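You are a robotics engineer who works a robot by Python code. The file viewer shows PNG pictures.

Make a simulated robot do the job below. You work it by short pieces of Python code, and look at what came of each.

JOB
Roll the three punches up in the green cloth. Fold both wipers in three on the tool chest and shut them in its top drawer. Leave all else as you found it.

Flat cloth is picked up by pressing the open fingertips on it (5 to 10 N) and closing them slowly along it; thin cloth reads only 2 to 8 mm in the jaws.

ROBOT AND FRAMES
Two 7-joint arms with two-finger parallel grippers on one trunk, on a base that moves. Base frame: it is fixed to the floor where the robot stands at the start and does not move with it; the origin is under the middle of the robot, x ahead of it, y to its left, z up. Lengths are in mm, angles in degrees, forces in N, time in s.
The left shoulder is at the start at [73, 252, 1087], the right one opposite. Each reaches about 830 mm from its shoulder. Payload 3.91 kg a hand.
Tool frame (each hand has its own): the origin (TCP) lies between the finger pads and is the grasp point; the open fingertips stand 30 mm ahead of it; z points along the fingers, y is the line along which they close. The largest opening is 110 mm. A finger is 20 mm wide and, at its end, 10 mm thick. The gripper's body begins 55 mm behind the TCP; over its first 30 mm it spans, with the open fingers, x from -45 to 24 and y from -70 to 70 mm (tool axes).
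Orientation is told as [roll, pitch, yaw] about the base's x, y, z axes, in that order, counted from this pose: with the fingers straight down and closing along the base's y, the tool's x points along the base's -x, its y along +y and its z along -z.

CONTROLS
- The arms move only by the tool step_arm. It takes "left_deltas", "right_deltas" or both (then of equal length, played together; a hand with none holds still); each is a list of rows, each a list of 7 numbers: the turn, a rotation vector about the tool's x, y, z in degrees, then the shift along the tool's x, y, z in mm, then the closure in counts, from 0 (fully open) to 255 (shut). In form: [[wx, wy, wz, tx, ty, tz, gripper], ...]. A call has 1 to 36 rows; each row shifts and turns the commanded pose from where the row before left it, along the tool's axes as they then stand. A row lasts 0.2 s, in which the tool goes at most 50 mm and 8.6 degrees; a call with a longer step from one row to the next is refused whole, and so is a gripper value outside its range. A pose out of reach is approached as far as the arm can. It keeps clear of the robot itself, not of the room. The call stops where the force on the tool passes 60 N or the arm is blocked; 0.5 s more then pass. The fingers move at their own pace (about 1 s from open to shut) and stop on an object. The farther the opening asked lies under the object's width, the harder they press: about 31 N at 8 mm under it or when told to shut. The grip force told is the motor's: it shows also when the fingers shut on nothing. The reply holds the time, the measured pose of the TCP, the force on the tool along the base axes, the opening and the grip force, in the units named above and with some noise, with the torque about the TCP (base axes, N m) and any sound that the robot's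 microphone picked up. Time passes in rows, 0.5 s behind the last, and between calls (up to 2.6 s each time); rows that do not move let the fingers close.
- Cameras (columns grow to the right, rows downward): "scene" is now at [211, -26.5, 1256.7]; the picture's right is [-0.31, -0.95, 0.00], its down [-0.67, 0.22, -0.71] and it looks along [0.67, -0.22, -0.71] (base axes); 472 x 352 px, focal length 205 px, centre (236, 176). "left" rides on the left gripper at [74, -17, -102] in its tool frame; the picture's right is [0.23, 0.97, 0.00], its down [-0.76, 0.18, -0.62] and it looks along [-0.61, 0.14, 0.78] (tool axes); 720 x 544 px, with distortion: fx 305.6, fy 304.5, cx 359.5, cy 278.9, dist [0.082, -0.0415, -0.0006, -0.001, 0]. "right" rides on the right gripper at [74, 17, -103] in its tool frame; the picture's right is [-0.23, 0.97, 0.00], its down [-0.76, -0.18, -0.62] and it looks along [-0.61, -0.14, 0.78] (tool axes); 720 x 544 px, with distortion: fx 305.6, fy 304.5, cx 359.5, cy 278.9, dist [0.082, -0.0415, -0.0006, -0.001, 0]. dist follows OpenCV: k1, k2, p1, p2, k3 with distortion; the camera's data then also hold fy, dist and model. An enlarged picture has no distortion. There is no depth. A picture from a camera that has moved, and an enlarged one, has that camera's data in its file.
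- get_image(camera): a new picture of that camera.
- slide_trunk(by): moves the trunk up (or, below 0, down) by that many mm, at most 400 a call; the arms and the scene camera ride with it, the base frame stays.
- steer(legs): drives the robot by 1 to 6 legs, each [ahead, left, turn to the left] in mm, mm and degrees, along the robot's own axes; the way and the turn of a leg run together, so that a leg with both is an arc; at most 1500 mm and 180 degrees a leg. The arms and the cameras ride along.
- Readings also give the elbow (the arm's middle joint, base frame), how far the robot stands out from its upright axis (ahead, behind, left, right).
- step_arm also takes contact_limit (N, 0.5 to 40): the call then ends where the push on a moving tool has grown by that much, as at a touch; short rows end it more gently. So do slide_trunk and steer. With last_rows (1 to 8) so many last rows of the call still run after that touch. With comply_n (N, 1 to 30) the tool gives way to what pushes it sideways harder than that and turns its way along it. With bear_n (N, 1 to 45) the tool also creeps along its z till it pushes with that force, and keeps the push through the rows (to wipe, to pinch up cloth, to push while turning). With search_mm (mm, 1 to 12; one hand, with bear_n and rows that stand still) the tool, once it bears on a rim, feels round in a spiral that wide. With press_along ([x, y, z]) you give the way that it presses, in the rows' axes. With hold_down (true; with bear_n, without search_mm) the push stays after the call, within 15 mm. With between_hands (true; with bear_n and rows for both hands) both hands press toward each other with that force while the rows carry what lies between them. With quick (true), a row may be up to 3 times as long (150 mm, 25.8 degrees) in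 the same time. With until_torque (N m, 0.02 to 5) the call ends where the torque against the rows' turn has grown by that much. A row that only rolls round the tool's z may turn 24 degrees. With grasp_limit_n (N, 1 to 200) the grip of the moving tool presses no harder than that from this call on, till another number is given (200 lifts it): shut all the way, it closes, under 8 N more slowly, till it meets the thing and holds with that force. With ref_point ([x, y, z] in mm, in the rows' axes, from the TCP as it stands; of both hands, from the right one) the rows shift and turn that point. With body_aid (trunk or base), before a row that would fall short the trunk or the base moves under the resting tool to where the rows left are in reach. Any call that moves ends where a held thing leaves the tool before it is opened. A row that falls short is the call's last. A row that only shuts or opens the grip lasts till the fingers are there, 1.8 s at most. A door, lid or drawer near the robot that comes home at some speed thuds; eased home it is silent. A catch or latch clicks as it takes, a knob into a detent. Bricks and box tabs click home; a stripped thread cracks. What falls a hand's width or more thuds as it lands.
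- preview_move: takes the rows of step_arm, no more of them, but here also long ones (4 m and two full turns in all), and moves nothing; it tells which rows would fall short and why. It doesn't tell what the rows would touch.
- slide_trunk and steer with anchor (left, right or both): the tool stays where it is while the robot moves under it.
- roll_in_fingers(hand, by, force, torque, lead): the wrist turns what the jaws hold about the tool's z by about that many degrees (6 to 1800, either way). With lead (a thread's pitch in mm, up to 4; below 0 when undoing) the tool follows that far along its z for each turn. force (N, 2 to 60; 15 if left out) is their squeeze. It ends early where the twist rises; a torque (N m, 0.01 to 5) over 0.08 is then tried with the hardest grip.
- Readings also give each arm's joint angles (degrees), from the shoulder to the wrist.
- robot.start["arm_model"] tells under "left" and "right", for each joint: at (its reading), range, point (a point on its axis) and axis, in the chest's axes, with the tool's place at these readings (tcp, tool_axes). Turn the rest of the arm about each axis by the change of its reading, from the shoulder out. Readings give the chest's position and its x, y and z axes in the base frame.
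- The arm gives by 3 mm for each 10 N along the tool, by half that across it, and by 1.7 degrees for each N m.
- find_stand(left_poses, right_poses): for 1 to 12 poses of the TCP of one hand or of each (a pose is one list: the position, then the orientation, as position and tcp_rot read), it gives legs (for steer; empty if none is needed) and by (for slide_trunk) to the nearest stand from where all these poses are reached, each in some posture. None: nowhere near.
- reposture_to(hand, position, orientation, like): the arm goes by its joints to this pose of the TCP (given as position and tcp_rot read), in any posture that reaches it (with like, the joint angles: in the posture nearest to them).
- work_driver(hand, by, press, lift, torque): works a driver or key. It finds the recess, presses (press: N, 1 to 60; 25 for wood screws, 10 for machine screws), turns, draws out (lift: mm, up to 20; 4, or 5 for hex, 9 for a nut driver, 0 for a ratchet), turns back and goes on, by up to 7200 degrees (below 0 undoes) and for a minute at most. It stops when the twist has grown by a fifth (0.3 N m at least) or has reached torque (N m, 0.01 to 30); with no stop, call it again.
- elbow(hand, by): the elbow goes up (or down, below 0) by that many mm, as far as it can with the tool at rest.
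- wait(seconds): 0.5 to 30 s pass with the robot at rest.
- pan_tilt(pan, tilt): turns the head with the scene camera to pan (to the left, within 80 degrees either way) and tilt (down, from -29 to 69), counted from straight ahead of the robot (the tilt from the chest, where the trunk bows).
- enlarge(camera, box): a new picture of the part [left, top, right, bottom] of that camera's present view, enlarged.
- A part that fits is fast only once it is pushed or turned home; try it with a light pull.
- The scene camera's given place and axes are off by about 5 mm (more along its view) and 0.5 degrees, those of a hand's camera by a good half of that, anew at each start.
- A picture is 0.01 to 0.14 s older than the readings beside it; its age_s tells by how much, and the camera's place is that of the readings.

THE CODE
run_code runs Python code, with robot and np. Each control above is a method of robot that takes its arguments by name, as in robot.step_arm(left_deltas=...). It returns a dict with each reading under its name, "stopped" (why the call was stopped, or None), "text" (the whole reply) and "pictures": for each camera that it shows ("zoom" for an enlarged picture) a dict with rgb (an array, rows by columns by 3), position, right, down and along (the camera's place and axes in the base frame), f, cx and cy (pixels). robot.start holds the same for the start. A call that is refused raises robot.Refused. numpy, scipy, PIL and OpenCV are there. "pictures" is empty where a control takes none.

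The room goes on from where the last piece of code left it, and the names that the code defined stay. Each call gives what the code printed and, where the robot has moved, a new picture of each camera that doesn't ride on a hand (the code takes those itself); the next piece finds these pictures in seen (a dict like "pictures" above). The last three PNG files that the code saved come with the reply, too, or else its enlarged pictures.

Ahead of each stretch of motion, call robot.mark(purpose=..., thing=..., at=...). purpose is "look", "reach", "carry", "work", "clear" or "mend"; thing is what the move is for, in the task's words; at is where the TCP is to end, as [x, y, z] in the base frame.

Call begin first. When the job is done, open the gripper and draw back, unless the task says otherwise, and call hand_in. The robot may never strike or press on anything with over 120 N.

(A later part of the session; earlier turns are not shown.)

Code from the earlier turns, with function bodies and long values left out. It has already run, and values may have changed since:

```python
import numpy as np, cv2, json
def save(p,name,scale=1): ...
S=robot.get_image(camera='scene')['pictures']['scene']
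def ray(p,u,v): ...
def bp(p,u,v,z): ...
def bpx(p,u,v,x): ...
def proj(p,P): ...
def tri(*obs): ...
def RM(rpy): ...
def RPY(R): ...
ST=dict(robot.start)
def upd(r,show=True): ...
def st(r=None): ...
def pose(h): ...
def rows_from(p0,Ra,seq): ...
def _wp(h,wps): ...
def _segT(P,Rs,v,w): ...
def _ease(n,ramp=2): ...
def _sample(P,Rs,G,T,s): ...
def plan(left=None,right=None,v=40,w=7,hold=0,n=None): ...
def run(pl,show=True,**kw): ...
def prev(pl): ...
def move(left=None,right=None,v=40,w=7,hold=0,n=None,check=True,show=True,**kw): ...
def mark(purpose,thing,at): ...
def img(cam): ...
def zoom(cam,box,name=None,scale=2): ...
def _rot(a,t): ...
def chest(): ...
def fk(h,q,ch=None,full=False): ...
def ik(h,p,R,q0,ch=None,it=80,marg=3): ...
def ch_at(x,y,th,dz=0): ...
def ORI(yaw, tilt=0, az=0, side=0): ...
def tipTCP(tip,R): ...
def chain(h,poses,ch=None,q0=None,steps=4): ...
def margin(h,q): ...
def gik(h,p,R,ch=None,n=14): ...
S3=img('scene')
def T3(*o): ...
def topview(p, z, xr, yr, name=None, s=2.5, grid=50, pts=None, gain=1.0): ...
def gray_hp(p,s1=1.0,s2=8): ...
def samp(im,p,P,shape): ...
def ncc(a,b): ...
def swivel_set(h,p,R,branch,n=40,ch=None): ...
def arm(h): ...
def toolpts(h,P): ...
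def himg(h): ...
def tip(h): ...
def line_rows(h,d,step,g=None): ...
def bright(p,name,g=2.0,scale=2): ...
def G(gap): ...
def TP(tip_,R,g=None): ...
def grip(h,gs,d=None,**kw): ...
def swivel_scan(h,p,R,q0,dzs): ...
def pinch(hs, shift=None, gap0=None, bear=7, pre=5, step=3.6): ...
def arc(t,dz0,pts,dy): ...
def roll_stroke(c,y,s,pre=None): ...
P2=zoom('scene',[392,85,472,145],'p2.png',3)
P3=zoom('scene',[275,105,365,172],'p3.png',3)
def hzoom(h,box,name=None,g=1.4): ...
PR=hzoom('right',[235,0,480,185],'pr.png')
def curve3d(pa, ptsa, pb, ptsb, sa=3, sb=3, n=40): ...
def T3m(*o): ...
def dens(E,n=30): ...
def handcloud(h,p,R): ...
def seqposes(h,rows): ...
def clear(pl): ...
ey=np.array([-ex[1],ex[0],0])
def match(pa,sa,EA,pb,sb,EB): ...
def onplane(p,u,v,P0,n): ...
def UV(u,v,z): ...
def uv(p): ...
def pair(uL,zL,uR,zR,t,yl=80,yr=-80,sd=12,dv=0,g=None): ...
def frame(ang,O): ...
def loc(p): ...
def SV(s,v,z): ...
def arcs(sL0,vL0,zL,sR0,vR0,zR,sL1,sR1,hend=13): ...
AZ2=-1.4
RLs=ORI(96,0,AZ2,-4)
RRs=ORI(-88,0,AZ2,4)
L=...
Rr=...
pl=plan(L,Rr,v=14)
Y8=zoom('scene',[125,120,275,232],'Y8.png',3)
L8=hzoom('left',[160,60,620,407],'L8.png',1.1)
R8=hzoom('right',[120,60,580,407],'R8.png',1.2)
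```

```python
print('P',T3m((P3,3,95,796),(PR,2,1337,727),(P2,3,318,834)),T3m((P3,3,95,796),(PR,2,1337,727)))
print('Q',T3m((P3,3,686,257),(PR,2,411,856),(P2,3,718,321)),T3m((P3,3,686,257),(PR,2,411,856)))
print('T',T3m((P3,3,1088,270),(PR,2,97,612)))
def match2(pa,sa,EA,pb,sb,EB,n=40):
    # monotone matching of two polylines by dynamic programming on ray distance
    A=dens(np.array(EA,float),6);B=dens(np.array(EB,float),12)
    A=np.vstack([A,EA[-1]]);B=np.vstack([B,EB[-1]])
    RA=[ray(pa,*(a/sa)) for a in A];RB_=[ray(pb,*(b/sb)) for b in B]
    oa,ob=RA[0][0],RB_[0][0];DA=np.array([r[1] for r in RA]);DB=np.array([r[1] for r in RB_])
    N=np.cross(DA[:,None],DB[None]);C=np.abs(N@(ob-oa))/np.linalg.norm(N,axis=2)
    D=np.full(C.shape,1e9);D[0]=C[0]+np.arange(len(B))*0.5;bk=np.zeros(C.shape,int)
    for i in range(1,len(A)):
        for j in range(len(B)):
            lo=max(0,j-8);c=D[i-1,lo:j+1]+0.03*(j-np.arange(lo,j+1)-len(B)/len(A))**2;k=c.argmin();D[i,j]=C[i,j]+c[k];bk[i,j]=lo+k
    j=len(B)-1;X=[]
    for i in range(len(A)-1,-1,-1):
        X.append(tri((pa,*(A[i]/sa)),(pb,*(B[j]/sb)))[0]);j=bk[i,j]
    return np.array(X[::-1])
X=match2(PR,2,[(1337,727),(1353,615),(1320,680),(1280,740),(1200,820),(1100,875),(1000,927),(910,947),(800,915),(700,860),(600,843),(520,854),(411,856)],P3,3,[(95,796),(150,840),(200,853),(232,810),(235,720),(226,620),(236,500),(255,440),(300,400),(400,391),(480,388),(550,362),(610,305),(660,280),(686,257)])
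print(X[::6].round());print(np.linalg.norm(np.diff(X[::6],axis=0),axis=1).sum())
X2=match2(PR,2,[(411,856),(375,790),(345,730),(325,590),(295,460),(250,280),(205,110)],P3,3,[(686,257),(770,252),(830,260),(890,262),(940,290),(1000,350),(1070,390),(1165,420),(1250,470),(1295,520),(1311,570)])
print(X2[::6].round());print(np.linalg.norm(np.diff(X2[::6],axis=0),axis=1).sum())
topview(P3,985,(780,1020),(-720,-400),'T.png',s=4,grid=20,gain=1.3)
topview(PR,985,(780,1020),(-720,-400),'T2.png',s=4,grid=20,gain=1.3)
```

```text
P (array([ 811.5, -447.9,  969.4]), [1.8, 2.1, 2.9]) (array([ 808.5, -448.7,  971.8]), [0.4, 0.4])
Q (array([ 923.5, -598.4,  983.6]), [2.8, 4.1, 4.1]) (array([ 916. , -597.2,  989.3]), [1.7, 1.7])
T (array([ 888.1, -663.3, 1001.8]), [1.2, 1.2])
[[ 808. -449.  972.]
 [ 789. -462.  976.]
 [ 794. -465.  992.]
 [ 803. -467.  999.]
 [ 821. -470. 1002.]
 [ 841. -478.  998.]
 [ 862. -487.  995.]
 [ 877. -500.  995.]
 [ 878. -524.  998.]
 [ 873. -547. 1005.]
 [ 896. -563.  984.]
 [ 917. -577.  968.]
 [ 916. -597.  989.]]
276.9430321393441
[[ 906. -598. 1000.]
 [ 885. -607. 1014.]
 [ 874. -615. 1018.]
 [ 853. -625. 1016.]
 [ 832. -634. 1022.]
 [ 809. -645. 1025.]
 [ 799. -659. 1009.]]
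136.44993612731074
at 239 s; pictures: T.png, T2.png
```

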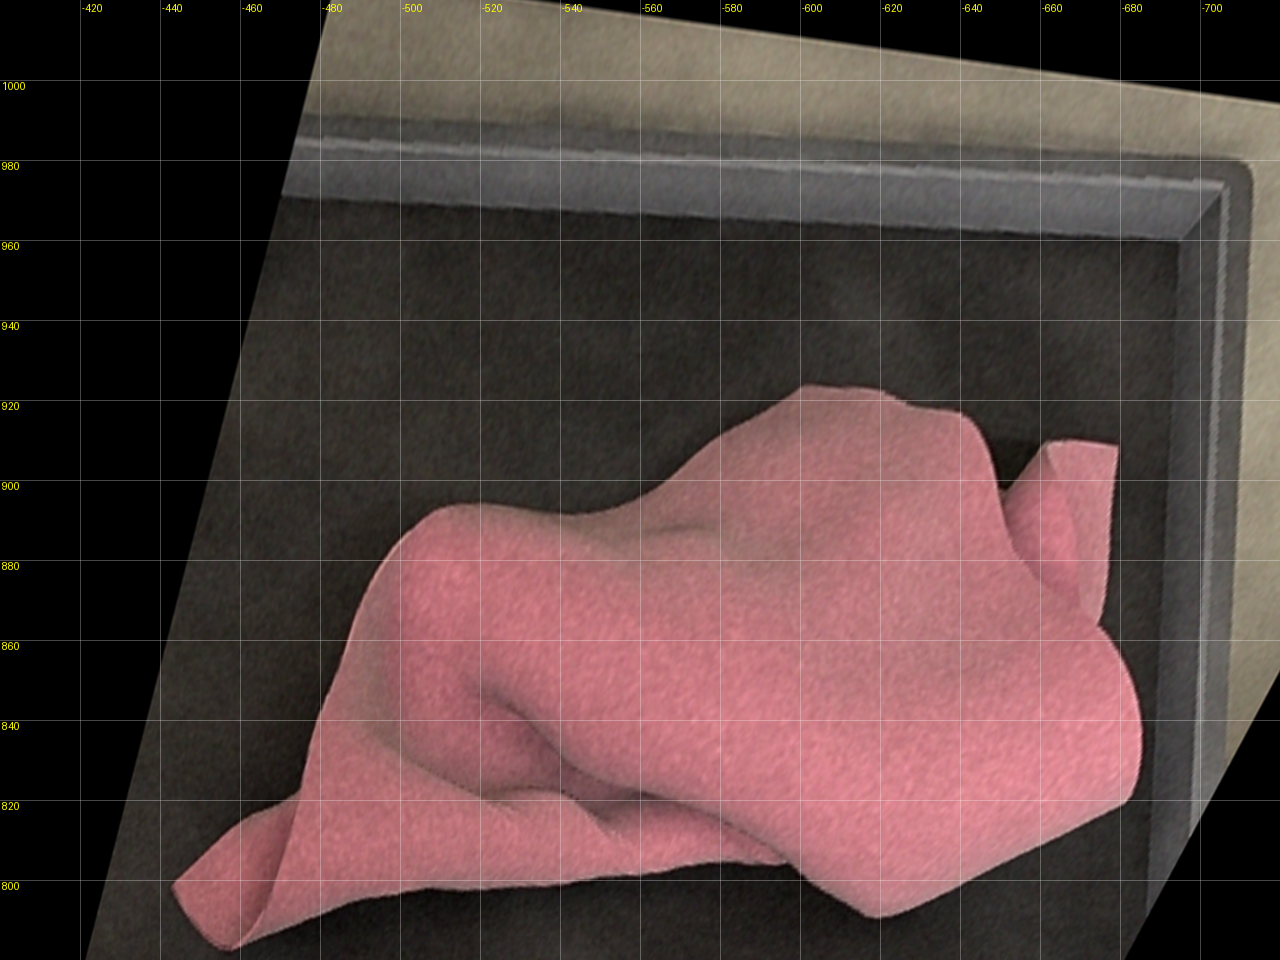

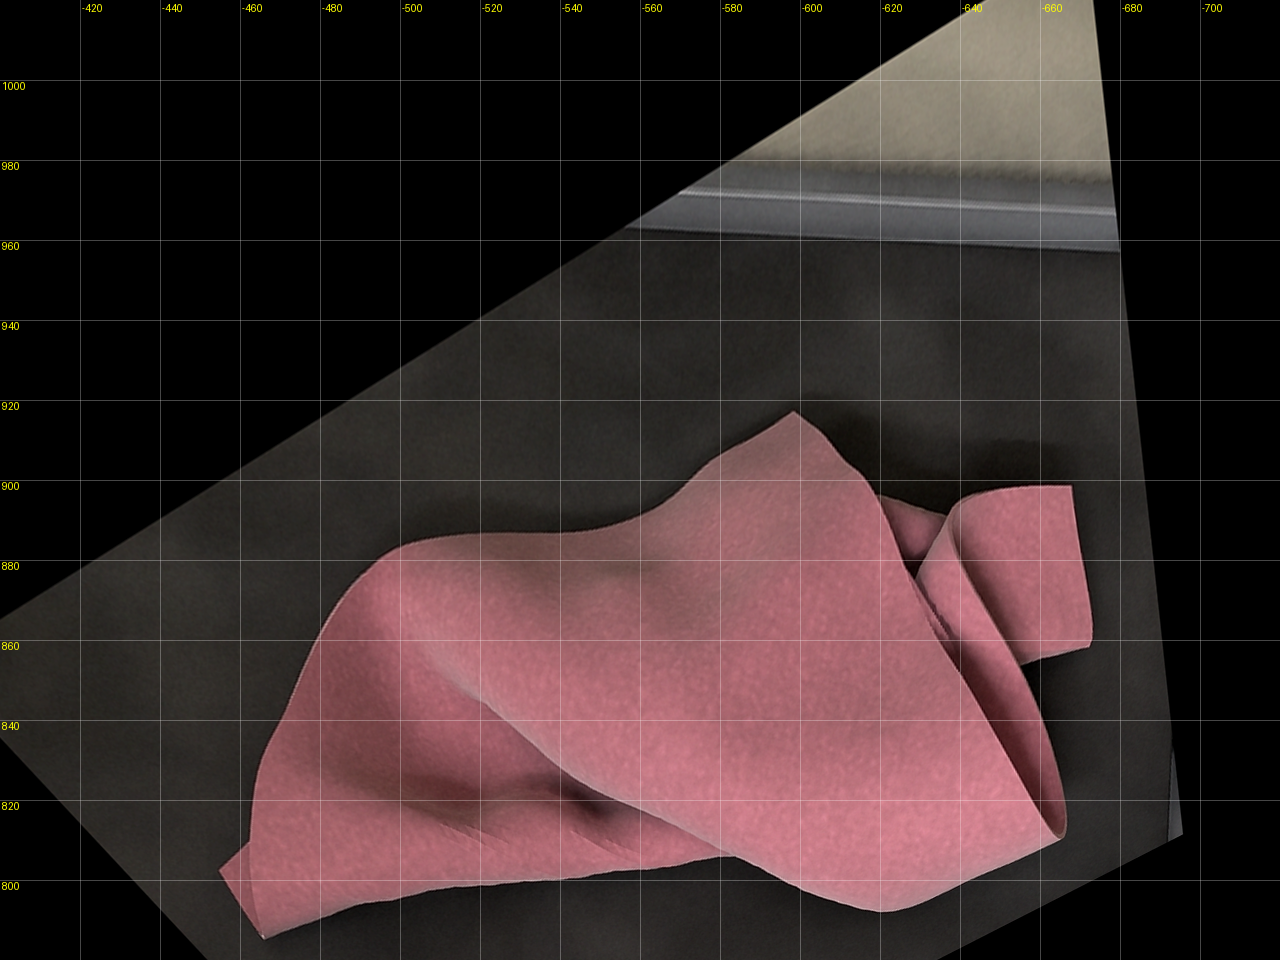

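```python
for nm in ['S','S3','B4']:
    q=globals()[nm];print(nm,q['position'],q['along']);save(q,nm+'.png',3)
print({k:v for k,v in ST.items() if k not in('text',) and not k.startswith(('left','right'))})
```

```text
S [ 211.   -26.5 1256.7] [ 0.7 -0.2 -0.7]
S3 [ 206.8   -6.6 1244. ] [ 0.6 -0.1 -0.8]
B4 [ 206.8   -6.6 1244. ] [ 0.6 -0.1 -0.8]
{'stopped': None, 'time_s': 238.7, 'trunk travel left (down, up)': [-494.0, 21.0], 'robot x, y, heading': [325.1, -253.3, -2.9], 'stands out': [610.0, 280.0, 480.0, 360.0], 'chest position': [325.6, -255.3, 1245.1], 'chest axes': [[0.9761, -0.0515, -0.2113], [0.0527, 0.9986, 0.0], [0.211, -0.0111, 0.9774]], 'head pan, tilt': [-4.9, 53.9], 'pictures': {'scene': {'position': array([ 211. ,  -26.5, 1256.7]), 'right': array([-0.3, -0.9,  0. ]), 'down': array([-0.7,  0.2, -0.7]), 'along': array([ 0.7, -0.2, -0.7]), 'f': 204.9, 'cx': 236.0, 'cy': 176.0, 'age_s': 0.033, 'rgb': array([[[ 20,  32,  35],
        [107, 120, 129],
        [100, 118, 127],
        ...,
        [171, 158, 139],
        [168, 159, 140],
        [163, 153, 133]],

       [[  0,   2,   4],
        [ 35,  46,  49],
        [ 86, 101, 106],
        ...,
        [172, 159, 140],
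        [169, 153, 138],
        [162, 149, 132]],

       [[  0,   0,   2],
        [  0,   0,   2],
        [ 27,  38,  42],
        ...,
        [166, 153, 133],
        [165, 153, 133],
        [165, 154, 135]],

       ...,

       [[108,  89,  60],
        [105,  87,  58],
        [100,  83,  54],
        ...,
        [ 78,  78,  75],
        [ 79,  79,  78],
        [ 79,  78,  77]],

       [[101,  83,  54],
        [109,  91,  60],
        [105,  90,  60],
        ...,
        [ 77,  75,  73],
        [ 78,  76,  76],
        [ 77,  75,  76]],

       [[101,  85,  55],
        [104,  91,  58],
        [104,  92,  59],
        ...,
        [ 81,  79,  77],
        [ 80,  77,  78],
        [ 82,  82,  83]]], shape=(352, 472, 3), dtype=uint8)}, 'right': {'position': array([ 295. , -452.3, 1145.5]), 'right': array([0.2, 1. , 0. ]), 'down': array([ 0.8, -0.2,  0.6]), 'along': array([ 0.6, -0.1, -0.8]), 'f': 305.6, 'cx': 359.5, 'cy': 278.9, 'fy': 304.5, 'dist': array([ 0.1, -0. , -0. , -0. ,  0. ]), 'model': 'radial', 'age_s': 0.04, 'rgb': array([[[117, 101,  81],
        [119, 102,  82],
        [121, 103,  82],
        ...,
        [ 84,  71,  48],
        [ 85,  72,  50],
        [ 85,  71,  50]],

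       [[116, 100,  79],
        [120, 104,  83],
        [121, 103,  83],
        ...,
        [ 80,  67,  45],
        [ 82,  70,  47],
        [ 83,  69,  47]],

       [[120, 102,  83],
        [125, 107,  86],
        [122, 103,  83],
        ...,
        [ 81,  68,  45],
        [ 81,  69,  45],
        [ 83,  68,  46]],

       ...,

       [[118, 113, 102],
        [115, 113, 103],
        [103, 106, 100],
        ...,
        [148, 175, 191],
        [150, 178, 194],
        [149, 178, 193]],

       [[117, 111, 102],
        [118, 117, 110],
        [100, 105, 100],
        ...,
        [148, 175, 192],
        [149, 176, 193],
        [147, 176, 193]],

       [[116, 111, 101],
        [117, 117, 111],
        [ 72,  77,  72],
        ...,
        [147, 175, 191],
        [147, 174, 191],
        [144, 173, 191]]], shape=(544, 720, 3), dtype=uint8)}, 'left': {'position': array([ 356.8,  -24.7, 1154.7]), 'right': array([-0.2,  1. , -0. ]), 'down': array([0.8, 0.2, 0.6]), 'along': array([ 0.6,  0.1, -0.8]), 'f': 305.6, 'cx': 359.5, 'cy': 278.9, 'fy': 304.5, 'dist': array([ 0.1, -0. , -0. , -0. ,  0. ]), 'model': 'radial', 'age_s': 0.027, 'rgb': array([[[ 83,  66,  47],
        [ 81,  68,  45],
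        [ 86,  68,  48],
        ...,
        [126, 104,  68],
        [124, 101,  65],
        [116,  92,  54]],

       [[ 85,  69,  50],
        [ 83,  68,  48],
        [ 83,  67,  46],
        ...,
        [128, 106,  72],
        [127, 104,  69],
        [117,  92,  57]],

       [[ 76,  64,  43],
        [ 82,  67,  48],
        [ 81,  69,  47],
        ...,
        [127, 103,  69],
        [125, 103,  68],
        [124,  99,  66]],

       ...,

       [[ 66,  76,  75],
        [ 67,  79,  77],
        [ 67,  79,  79],
        ...,
        [109,  72,  55],
        [110,  71,  54],
        [111,  75,  58]],

       [[ 66,  78,  75],
        [ 66,  79,  78],
        [ 66,  77,  77],
        ...,
        [109,  71,  56],
        [106,  70,  51],
        [111,  76,  57]],

       [[ 68,  80,  77],
        [ 63,  78,  75],
        [ 60,  74,  73],
        ...,
        [105,  69,  51],
        [106,  72,  54],
        [111,  82,  59]]], shape=(544, 720, 3), dtype=uint8)}}, 'arm_model': {'left': {'at': [137.2, 12.25, -81.96, 97.64, -72.63, 98.53, -92.22], 'range': [[-66.0, 170.0], [-23.0, 147.0], [-147.0, 147.0], [2.0, 144.0], [-164.0, 164.0], [-115.0, 115.0], [-172.0, 172.0]], 'point': [[20.0, 182.0, 0.0], [20.0, 252.0, 0.0], [86.3, 273.2, 71.6], [242.2, 293.6, 246.1], [257.3, 199.0, 283.3], [247.2, -7.2, 315.0], [275.6, -7.6, 267.9]], 'axis': [[0.0, -1.0, 0.0], [-0.7338, 0.0, 0.6794], [-0.6639, -0.2123, -0.7171], [0.7467, -0.1366, -0.651], [0.0484, 0.9872, -0.1517], [0.856, 0.0373, 0.5156], [-0.5162, 0.0066, 0.8565]], 'slides': [False, False, False, False, False, False, False], 'tcp': [345.3, -8.5, 152.3], 'tool_axes': [[-0.8565, 0.0014, -0.5162], [0.0046, 1.0, -0.0049], [0.5162, -0.0066, -0.8565]]}, 'right': {'at': [43.55, 105.47, 2.67, 115.27, 110.89, -97.22, 25.13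], 'range': [[-66.0, 170.0], [-23.0, 147.0], [-147.0, 147.0], [2.0, 144.0], [-164.0, 164.0], [-115.0, 115.0], [-172.0, 172.0]], 'point': [[20.0, -182.0, 0.0], [20.0, -252.0, 0.0], [1.7, -348.2, 19.3], [-20.4, -572.4, 86.0], [52.8, -556.8, 156.4], [200.2, -468.5, 275.3], [228.3, -468.2, 228.1]], 'axis': [[0.0, -1.0, 0.0], [-0.7248, 0.0, -0.689], [-0.1838, -0.9638, 0.1934], [-0.697, 0.2665, 0.6657], [0.7052, 0.4226, 0.5693], [0.3696, -0.9043, 0.2134], [0.5115, 0.0063, -0.8593]], 'slides': [False, False, False, False, False, False, False], 'tcp': [297.3, -467.3, 112.1], 'tool_axes': [[-0.8593, -0.0024, -0.5115], [-0.0053, 1.0, 0.0042], [0.5115, 0.0063, -0.8593]]}}, 'stopped in row 9 (right hand)': "the force on the tool changed by as much as was asked; the commanded pose now lies on the row's line, as far along as the tool got", 'stopped in row 8 (right hand)': "the force on the tool changed by as much as was asked; the commanded pose now lies on the row's line, as far along as the tool got", 'stopped in row 6 (left hand)': "the force on the tool changed by as much as was asked; the commanded pose now lies on the row's line, as far along as the tool got", 'stopped in row 10 (left hand)': "the force on the tool changed by as much as was asked; the commanded pose now lies on the row's line, as far along as the tool got", 'stopped in row 11 (right hand)': "the force on the tool changed by as much as was asked; the commanded pose now lies on the row's line, as far along as the tool got", 'stopped in row 10 (right hand)': "the force on the tool changed by as much as was asked; the commanded pose now lies on the row's line, as far along as the tool got", 'stopped in row 5 (left hand)': 'the held thing left the tool; the commanded pose is now the measured one'}
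at 239 s; pictures: S.png, S3.png, B4.png
```

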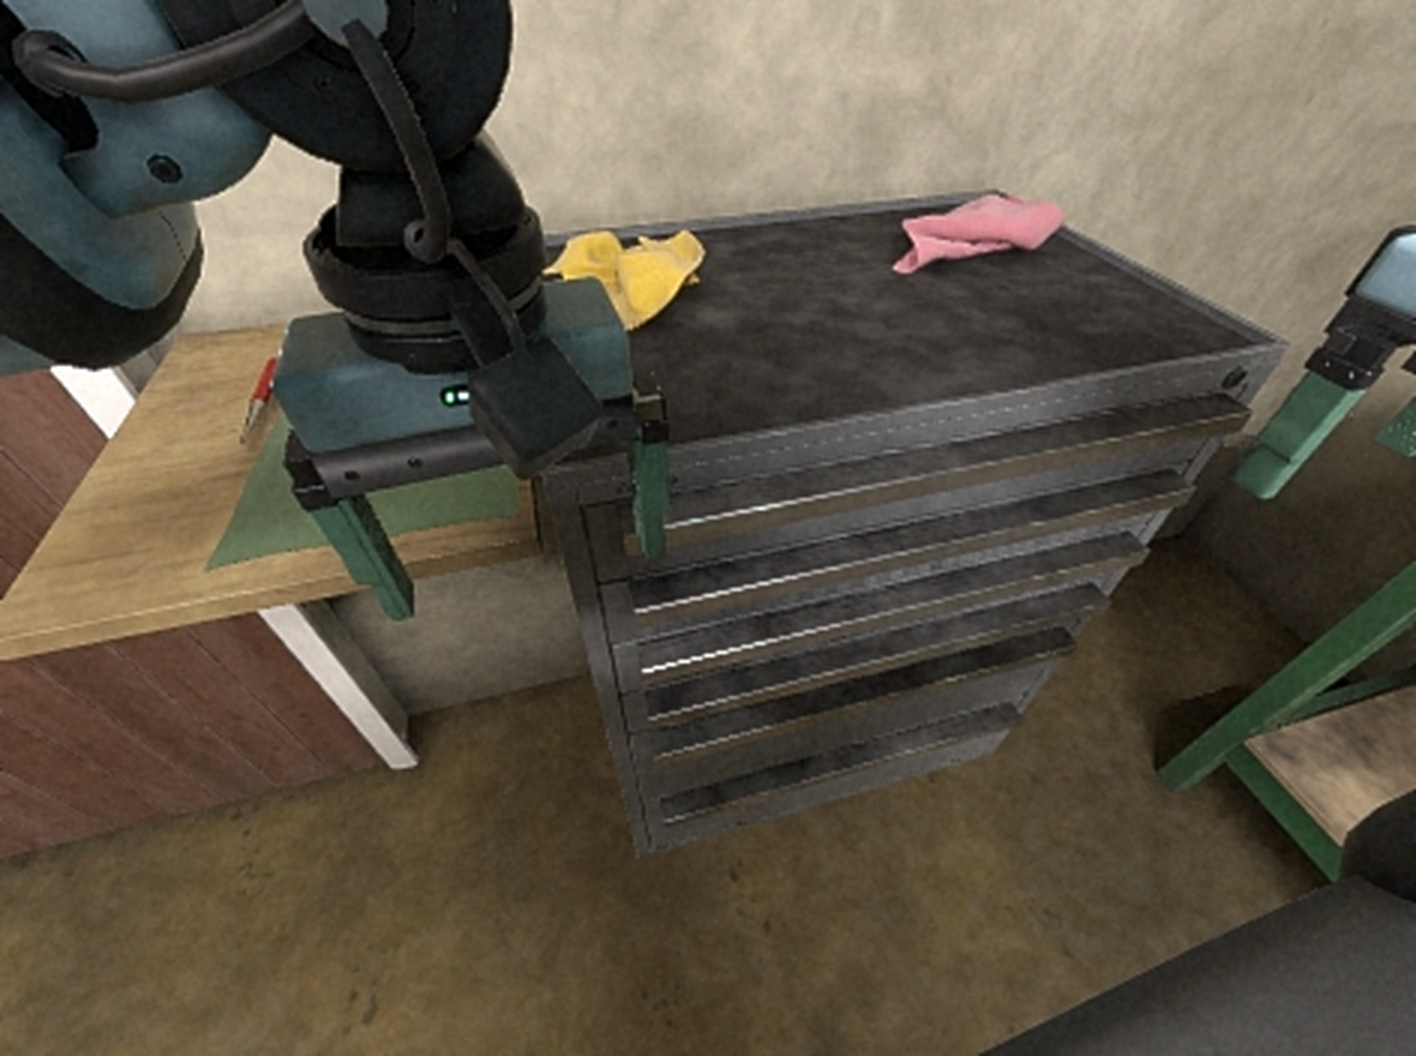

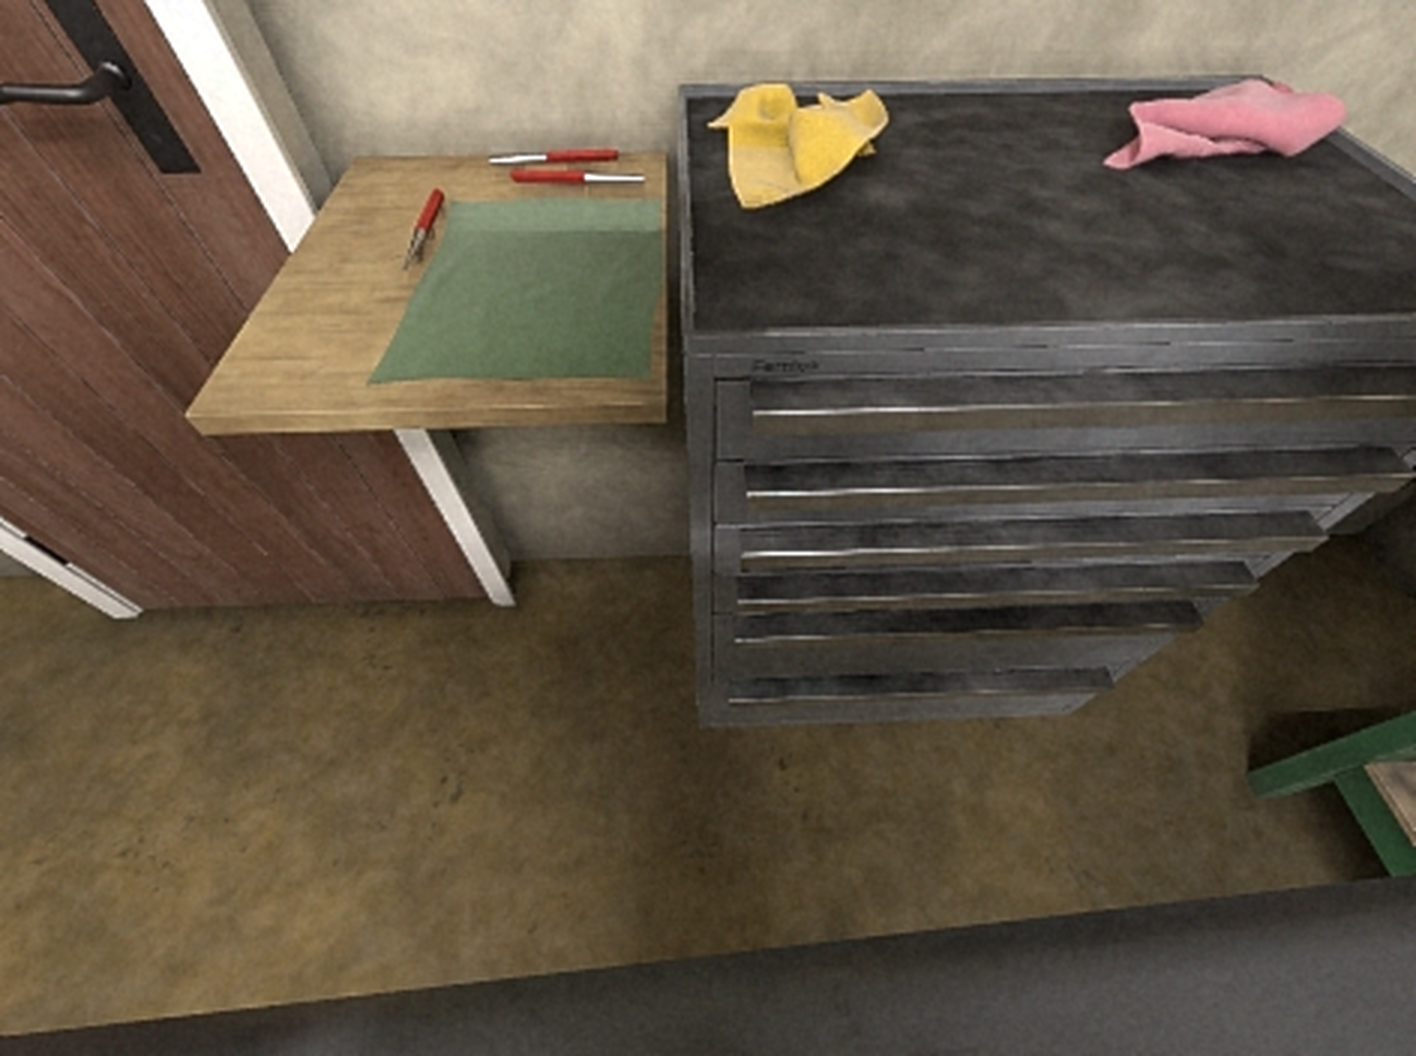

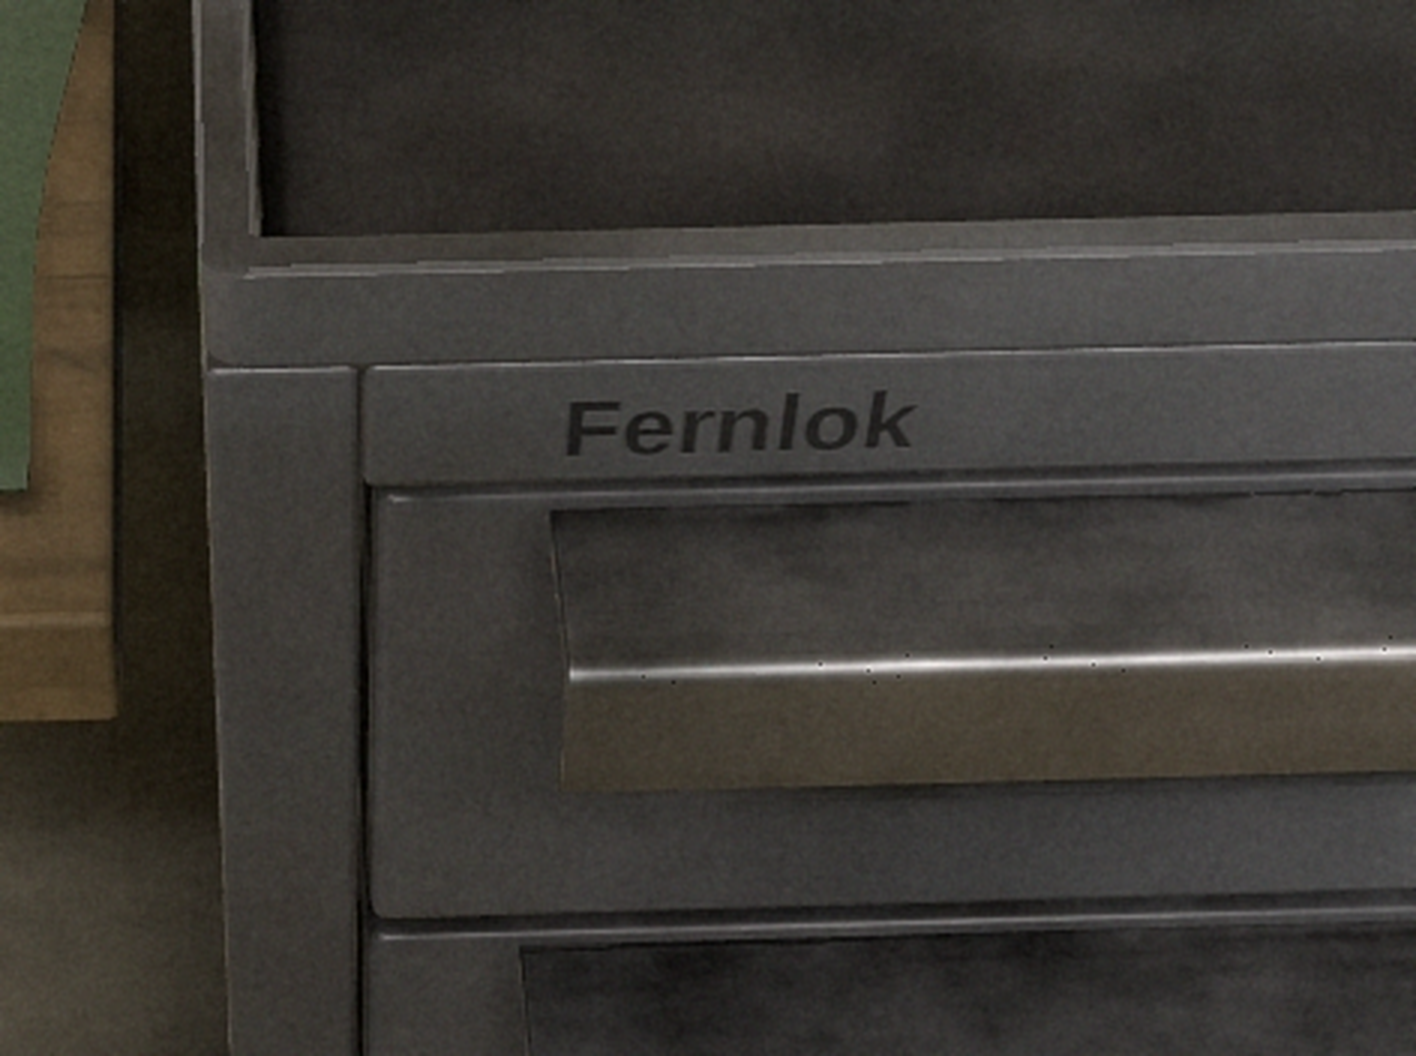

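```python
print(bp(S3,1250/3,778/3,0),bp(S3,1262/3,797/3,0),bp(S,1158/3,772/3,0),bp(S,1172/3,793/3,0))
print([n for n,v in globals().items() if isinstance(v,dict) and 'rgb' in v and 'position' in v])
arm('left');arm('right')
```

```text
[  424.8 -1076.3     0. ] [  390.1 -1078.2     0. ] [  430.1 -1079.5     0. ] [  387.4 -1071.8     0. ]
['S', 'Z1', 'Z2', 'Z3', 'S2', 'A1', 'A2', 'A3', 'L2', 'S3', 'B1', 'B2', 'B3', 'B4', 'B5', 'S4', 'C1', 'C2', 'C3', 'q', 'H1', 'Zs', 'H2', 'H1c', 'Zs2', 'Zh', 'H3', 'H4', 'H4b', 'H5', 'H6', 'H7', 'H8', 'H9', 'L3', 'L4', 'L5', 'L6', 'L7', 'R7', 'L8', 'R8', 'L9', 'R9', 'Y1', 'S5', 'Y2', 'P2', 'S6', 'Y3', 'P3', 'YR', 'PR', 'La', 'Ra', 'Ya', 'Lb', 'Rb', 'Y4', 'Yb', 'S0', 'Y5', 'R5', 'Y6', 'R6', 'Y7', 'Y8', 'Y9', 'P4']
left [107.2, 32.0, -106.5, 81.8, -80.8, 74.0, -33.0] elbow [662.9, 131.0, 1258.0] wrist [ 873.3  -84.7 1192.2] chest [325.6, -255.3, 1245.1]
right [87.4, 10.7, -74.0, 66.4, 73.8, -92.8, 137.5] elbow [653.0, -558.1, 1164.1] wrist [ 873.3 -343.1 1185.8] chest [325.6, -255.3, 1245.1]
at 239 s; pictures: none, as the robot has not moved
```

```python
SH=230*ey
RPl=ORI(170,48,-100);RPr=ORI(10,46,100)
dPl=RPl[:,2];dPr=RPr[:,2]
TPl=np.array([807,-468,999.])+17*dPl;TPr=np.array([892,-613,1010.])+17*dPr
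tl=tip('left');tr=tip('right')
L=[TP(tl+[0,0,40],ORI(100,0,AZ2,-4),G(45)),TP([835,-140,1060],ORI(135,25,-100),G(34)),TP(TPl-85*dPl+SH,RPl,G(26))]
Rr=[TP(tr+[0,0,40],ORI(-84,0,AZ2,4),G(48)),TP([885,-385,1060],ORI(-38,24,95),G(34)),TP(TPr-85*dPr+SH,RPr,G(26))]
pl=plan(L,Rr,v=30);clear(pl);print(prev(pl))
pl=plan(L+[TP(TPl+SH,RPl)],Rr+[TP(TPr+SH,RPr)],v=30);clear(pl);print(prev(pl))
for h,T_,R_ in(('left',TPl,RPl),('right',TPr,RPr)):
    c=handcloud(h,tipTCP(T_,R_),R_);print(h,T_,c.min(0),c.max(0))
```

```text
clear [45, 44, 48, 63, 85, 109, 136, 163, 184, 198, 215, 224, 225, 227, 229, 231, 232, 232]
span [228, 228, 226, 227, 230, 234, 240, 245, 249, 251, 253, 254, 255, 256, 257, 257, 258, 258]
every row is in reach
clear [45, 44, 48, 62, 84, 108, 134, 162, 183, 198, 215, 229, 234, 238, 240, 239, 233, 213, 170, 136, 120]
span [228, 228, 226, 227, 230, 234, 239, 245, 249, 251, 255, 259, 264, 267, 268, 266, 259, 238, 196, 164, 148]
every row is in reach
left [ 804.8 -480.4  987.6] [ 763.3 -492.1  976.5] [ 929.1 -257.6 1197.2]
right [ 889.9 -601.   998.2] [ 801.7 -819.   987.4] [ 970.  -589.  1213.2]
at 239 s; pictures: scene
```

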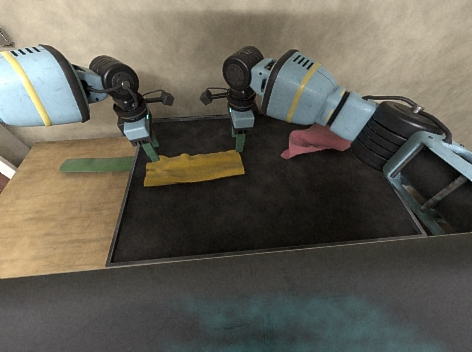

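```python
mark('clear','yellow wiper',L[-1][0])
move(L,Rr,v=32)
mark('reach','pink wiper',tipTCP(TPr-85*dPr,RPr))
upd(robot.steer(legs=[[0,-230,0]]))
print(ST['robot x, y, heading'],tip('left'),tip('right'));arm('left');arm('right')
S0=img('scene');save(S0,'S0.png',2)
L7=himg('left');bright(L7,'L7.png',1.1)
R7=himg('right');bright(R7,'R7.png',1.2)
```

```text
t=242.8 stop=None
 L p=[831.0, -166.6, 1064.0] r=[48.1, -0.2, 169.5] F=[0.0, 0.3, 0.3] gap=25.2 gf=0.1
 R p=[915.3, -452.9, 1078.2] r=[46.2, 0.1, 9.8] F=[0.1, -0.3, -0.3] gap=24.2 gf=0.0
t=245.5 stop=None
 L p=[818.5, -391.2, 1064.2] r=[48.1, -0.1, 170.3] F=[-0.1, 0.6, 0.6] gap=25.2 gf=0.0
 R p=[905.2, -677.6, 1078.0] r=[46.0, 0.2, 10.2] F=[0.0, -0.1, -0.3] gap=24.2 gf=0.0
[313.7, -482.9, -2.5] [ 814.7 -413.2 1044.2] [ 901.3 -656.4 1057.2]
left [100.7, 42.5, -96.1, 88.7, -47.3, 56.7, 23.1] elbow [620.1, -43.1, 1229.9] wrist [ 842.7 -252.3 1191.3] chest [314.6, -483.6, 1245.0]
right [85.5, 22.0, -50.4, 46.0, 101.7, -96.2, 9.7] elbow [627.0, -854.0, 1167.1] wrist [ 929.9 -812.3 1210.4] chest [314.6, -483.6, 1245.0]
at 246 s; pictures: scene, S0.png, L7.png, R7.png
```

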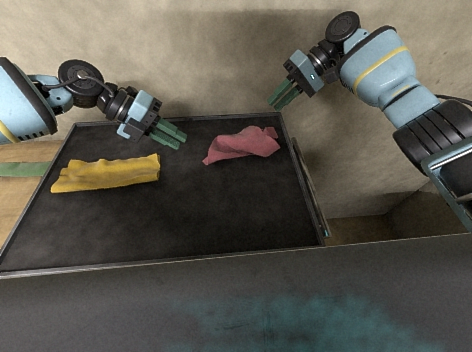

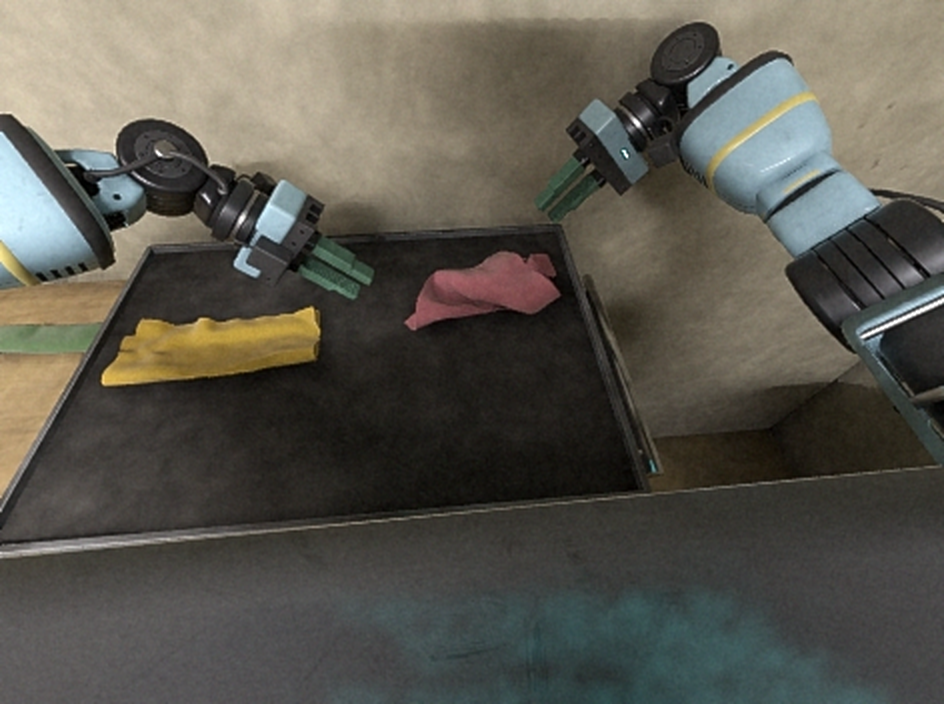

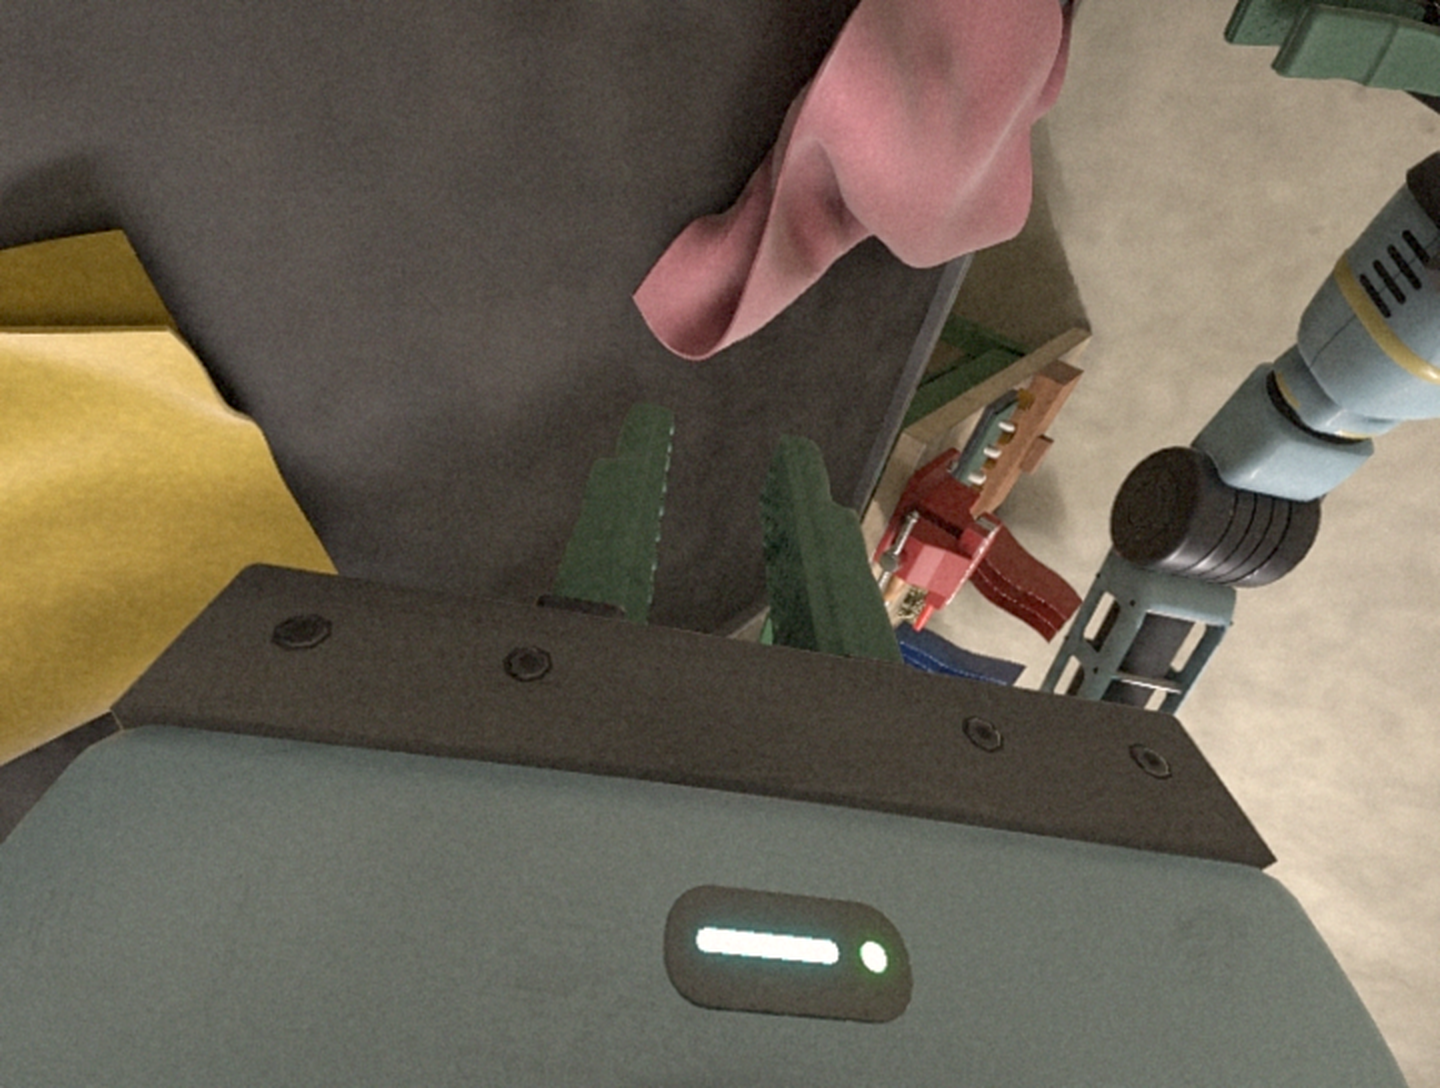

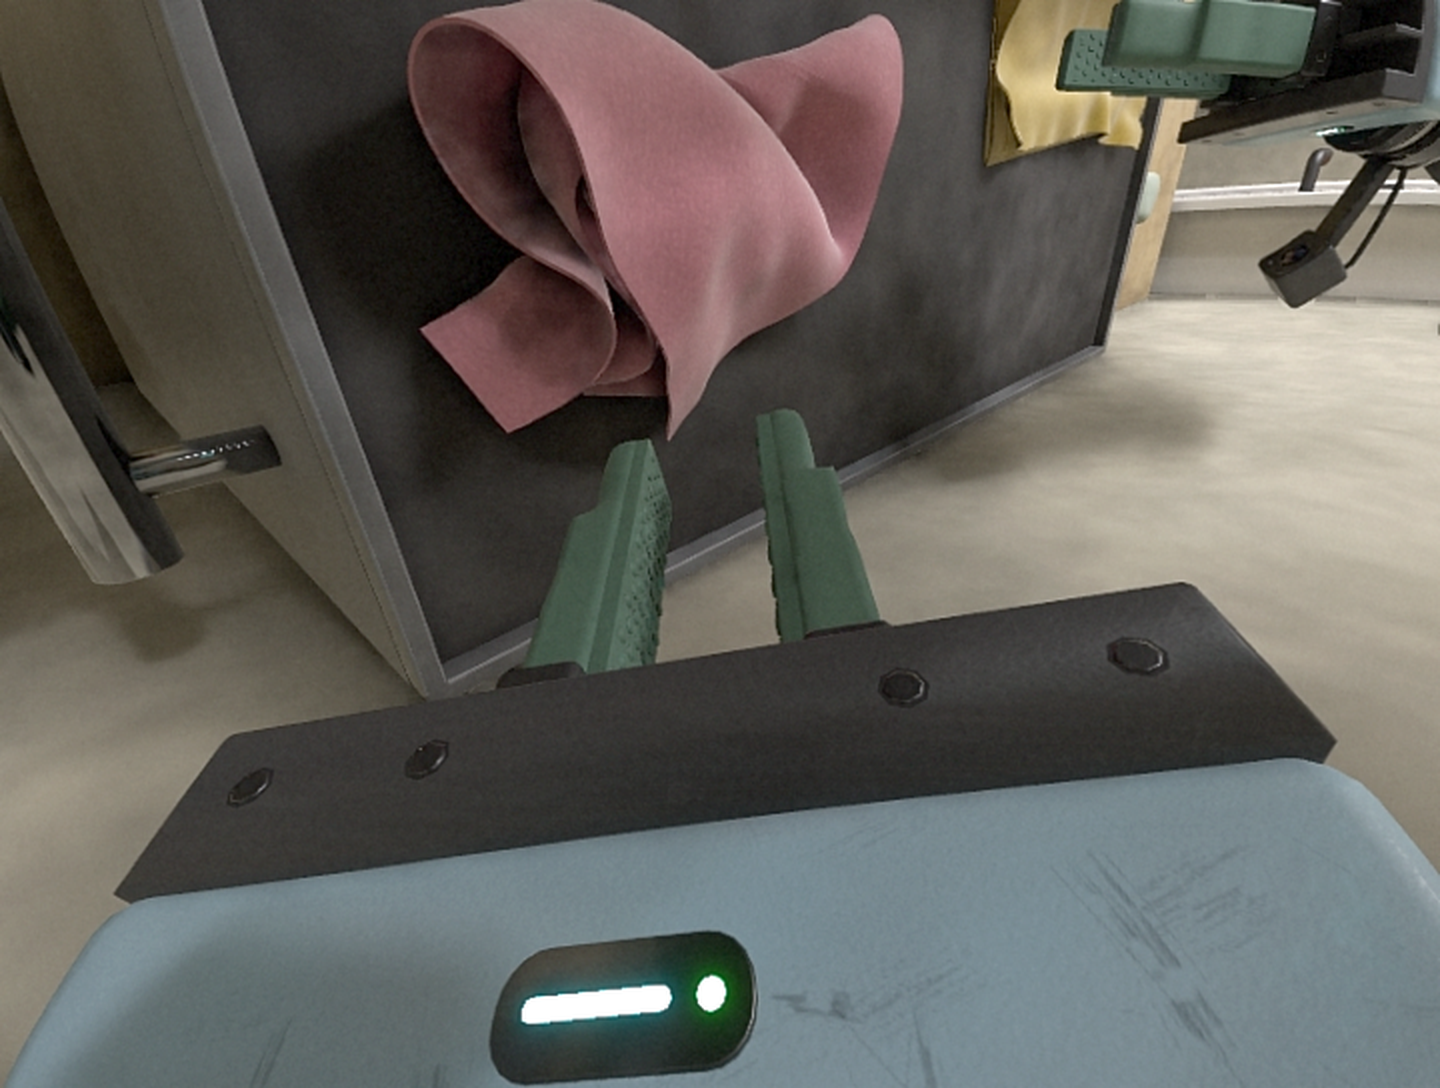

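```python
P5=zoom('scene',[195,110,295,185],'P5.png',3)
L8=hzoom('left',[290,50,530,231],'L8.png',1.1)
R8=hzoom('right',[190,60,450,257],'R8.png',1.2)
```

```text
at 246 s; pictures: P5.png, L8.png, R8.png
```

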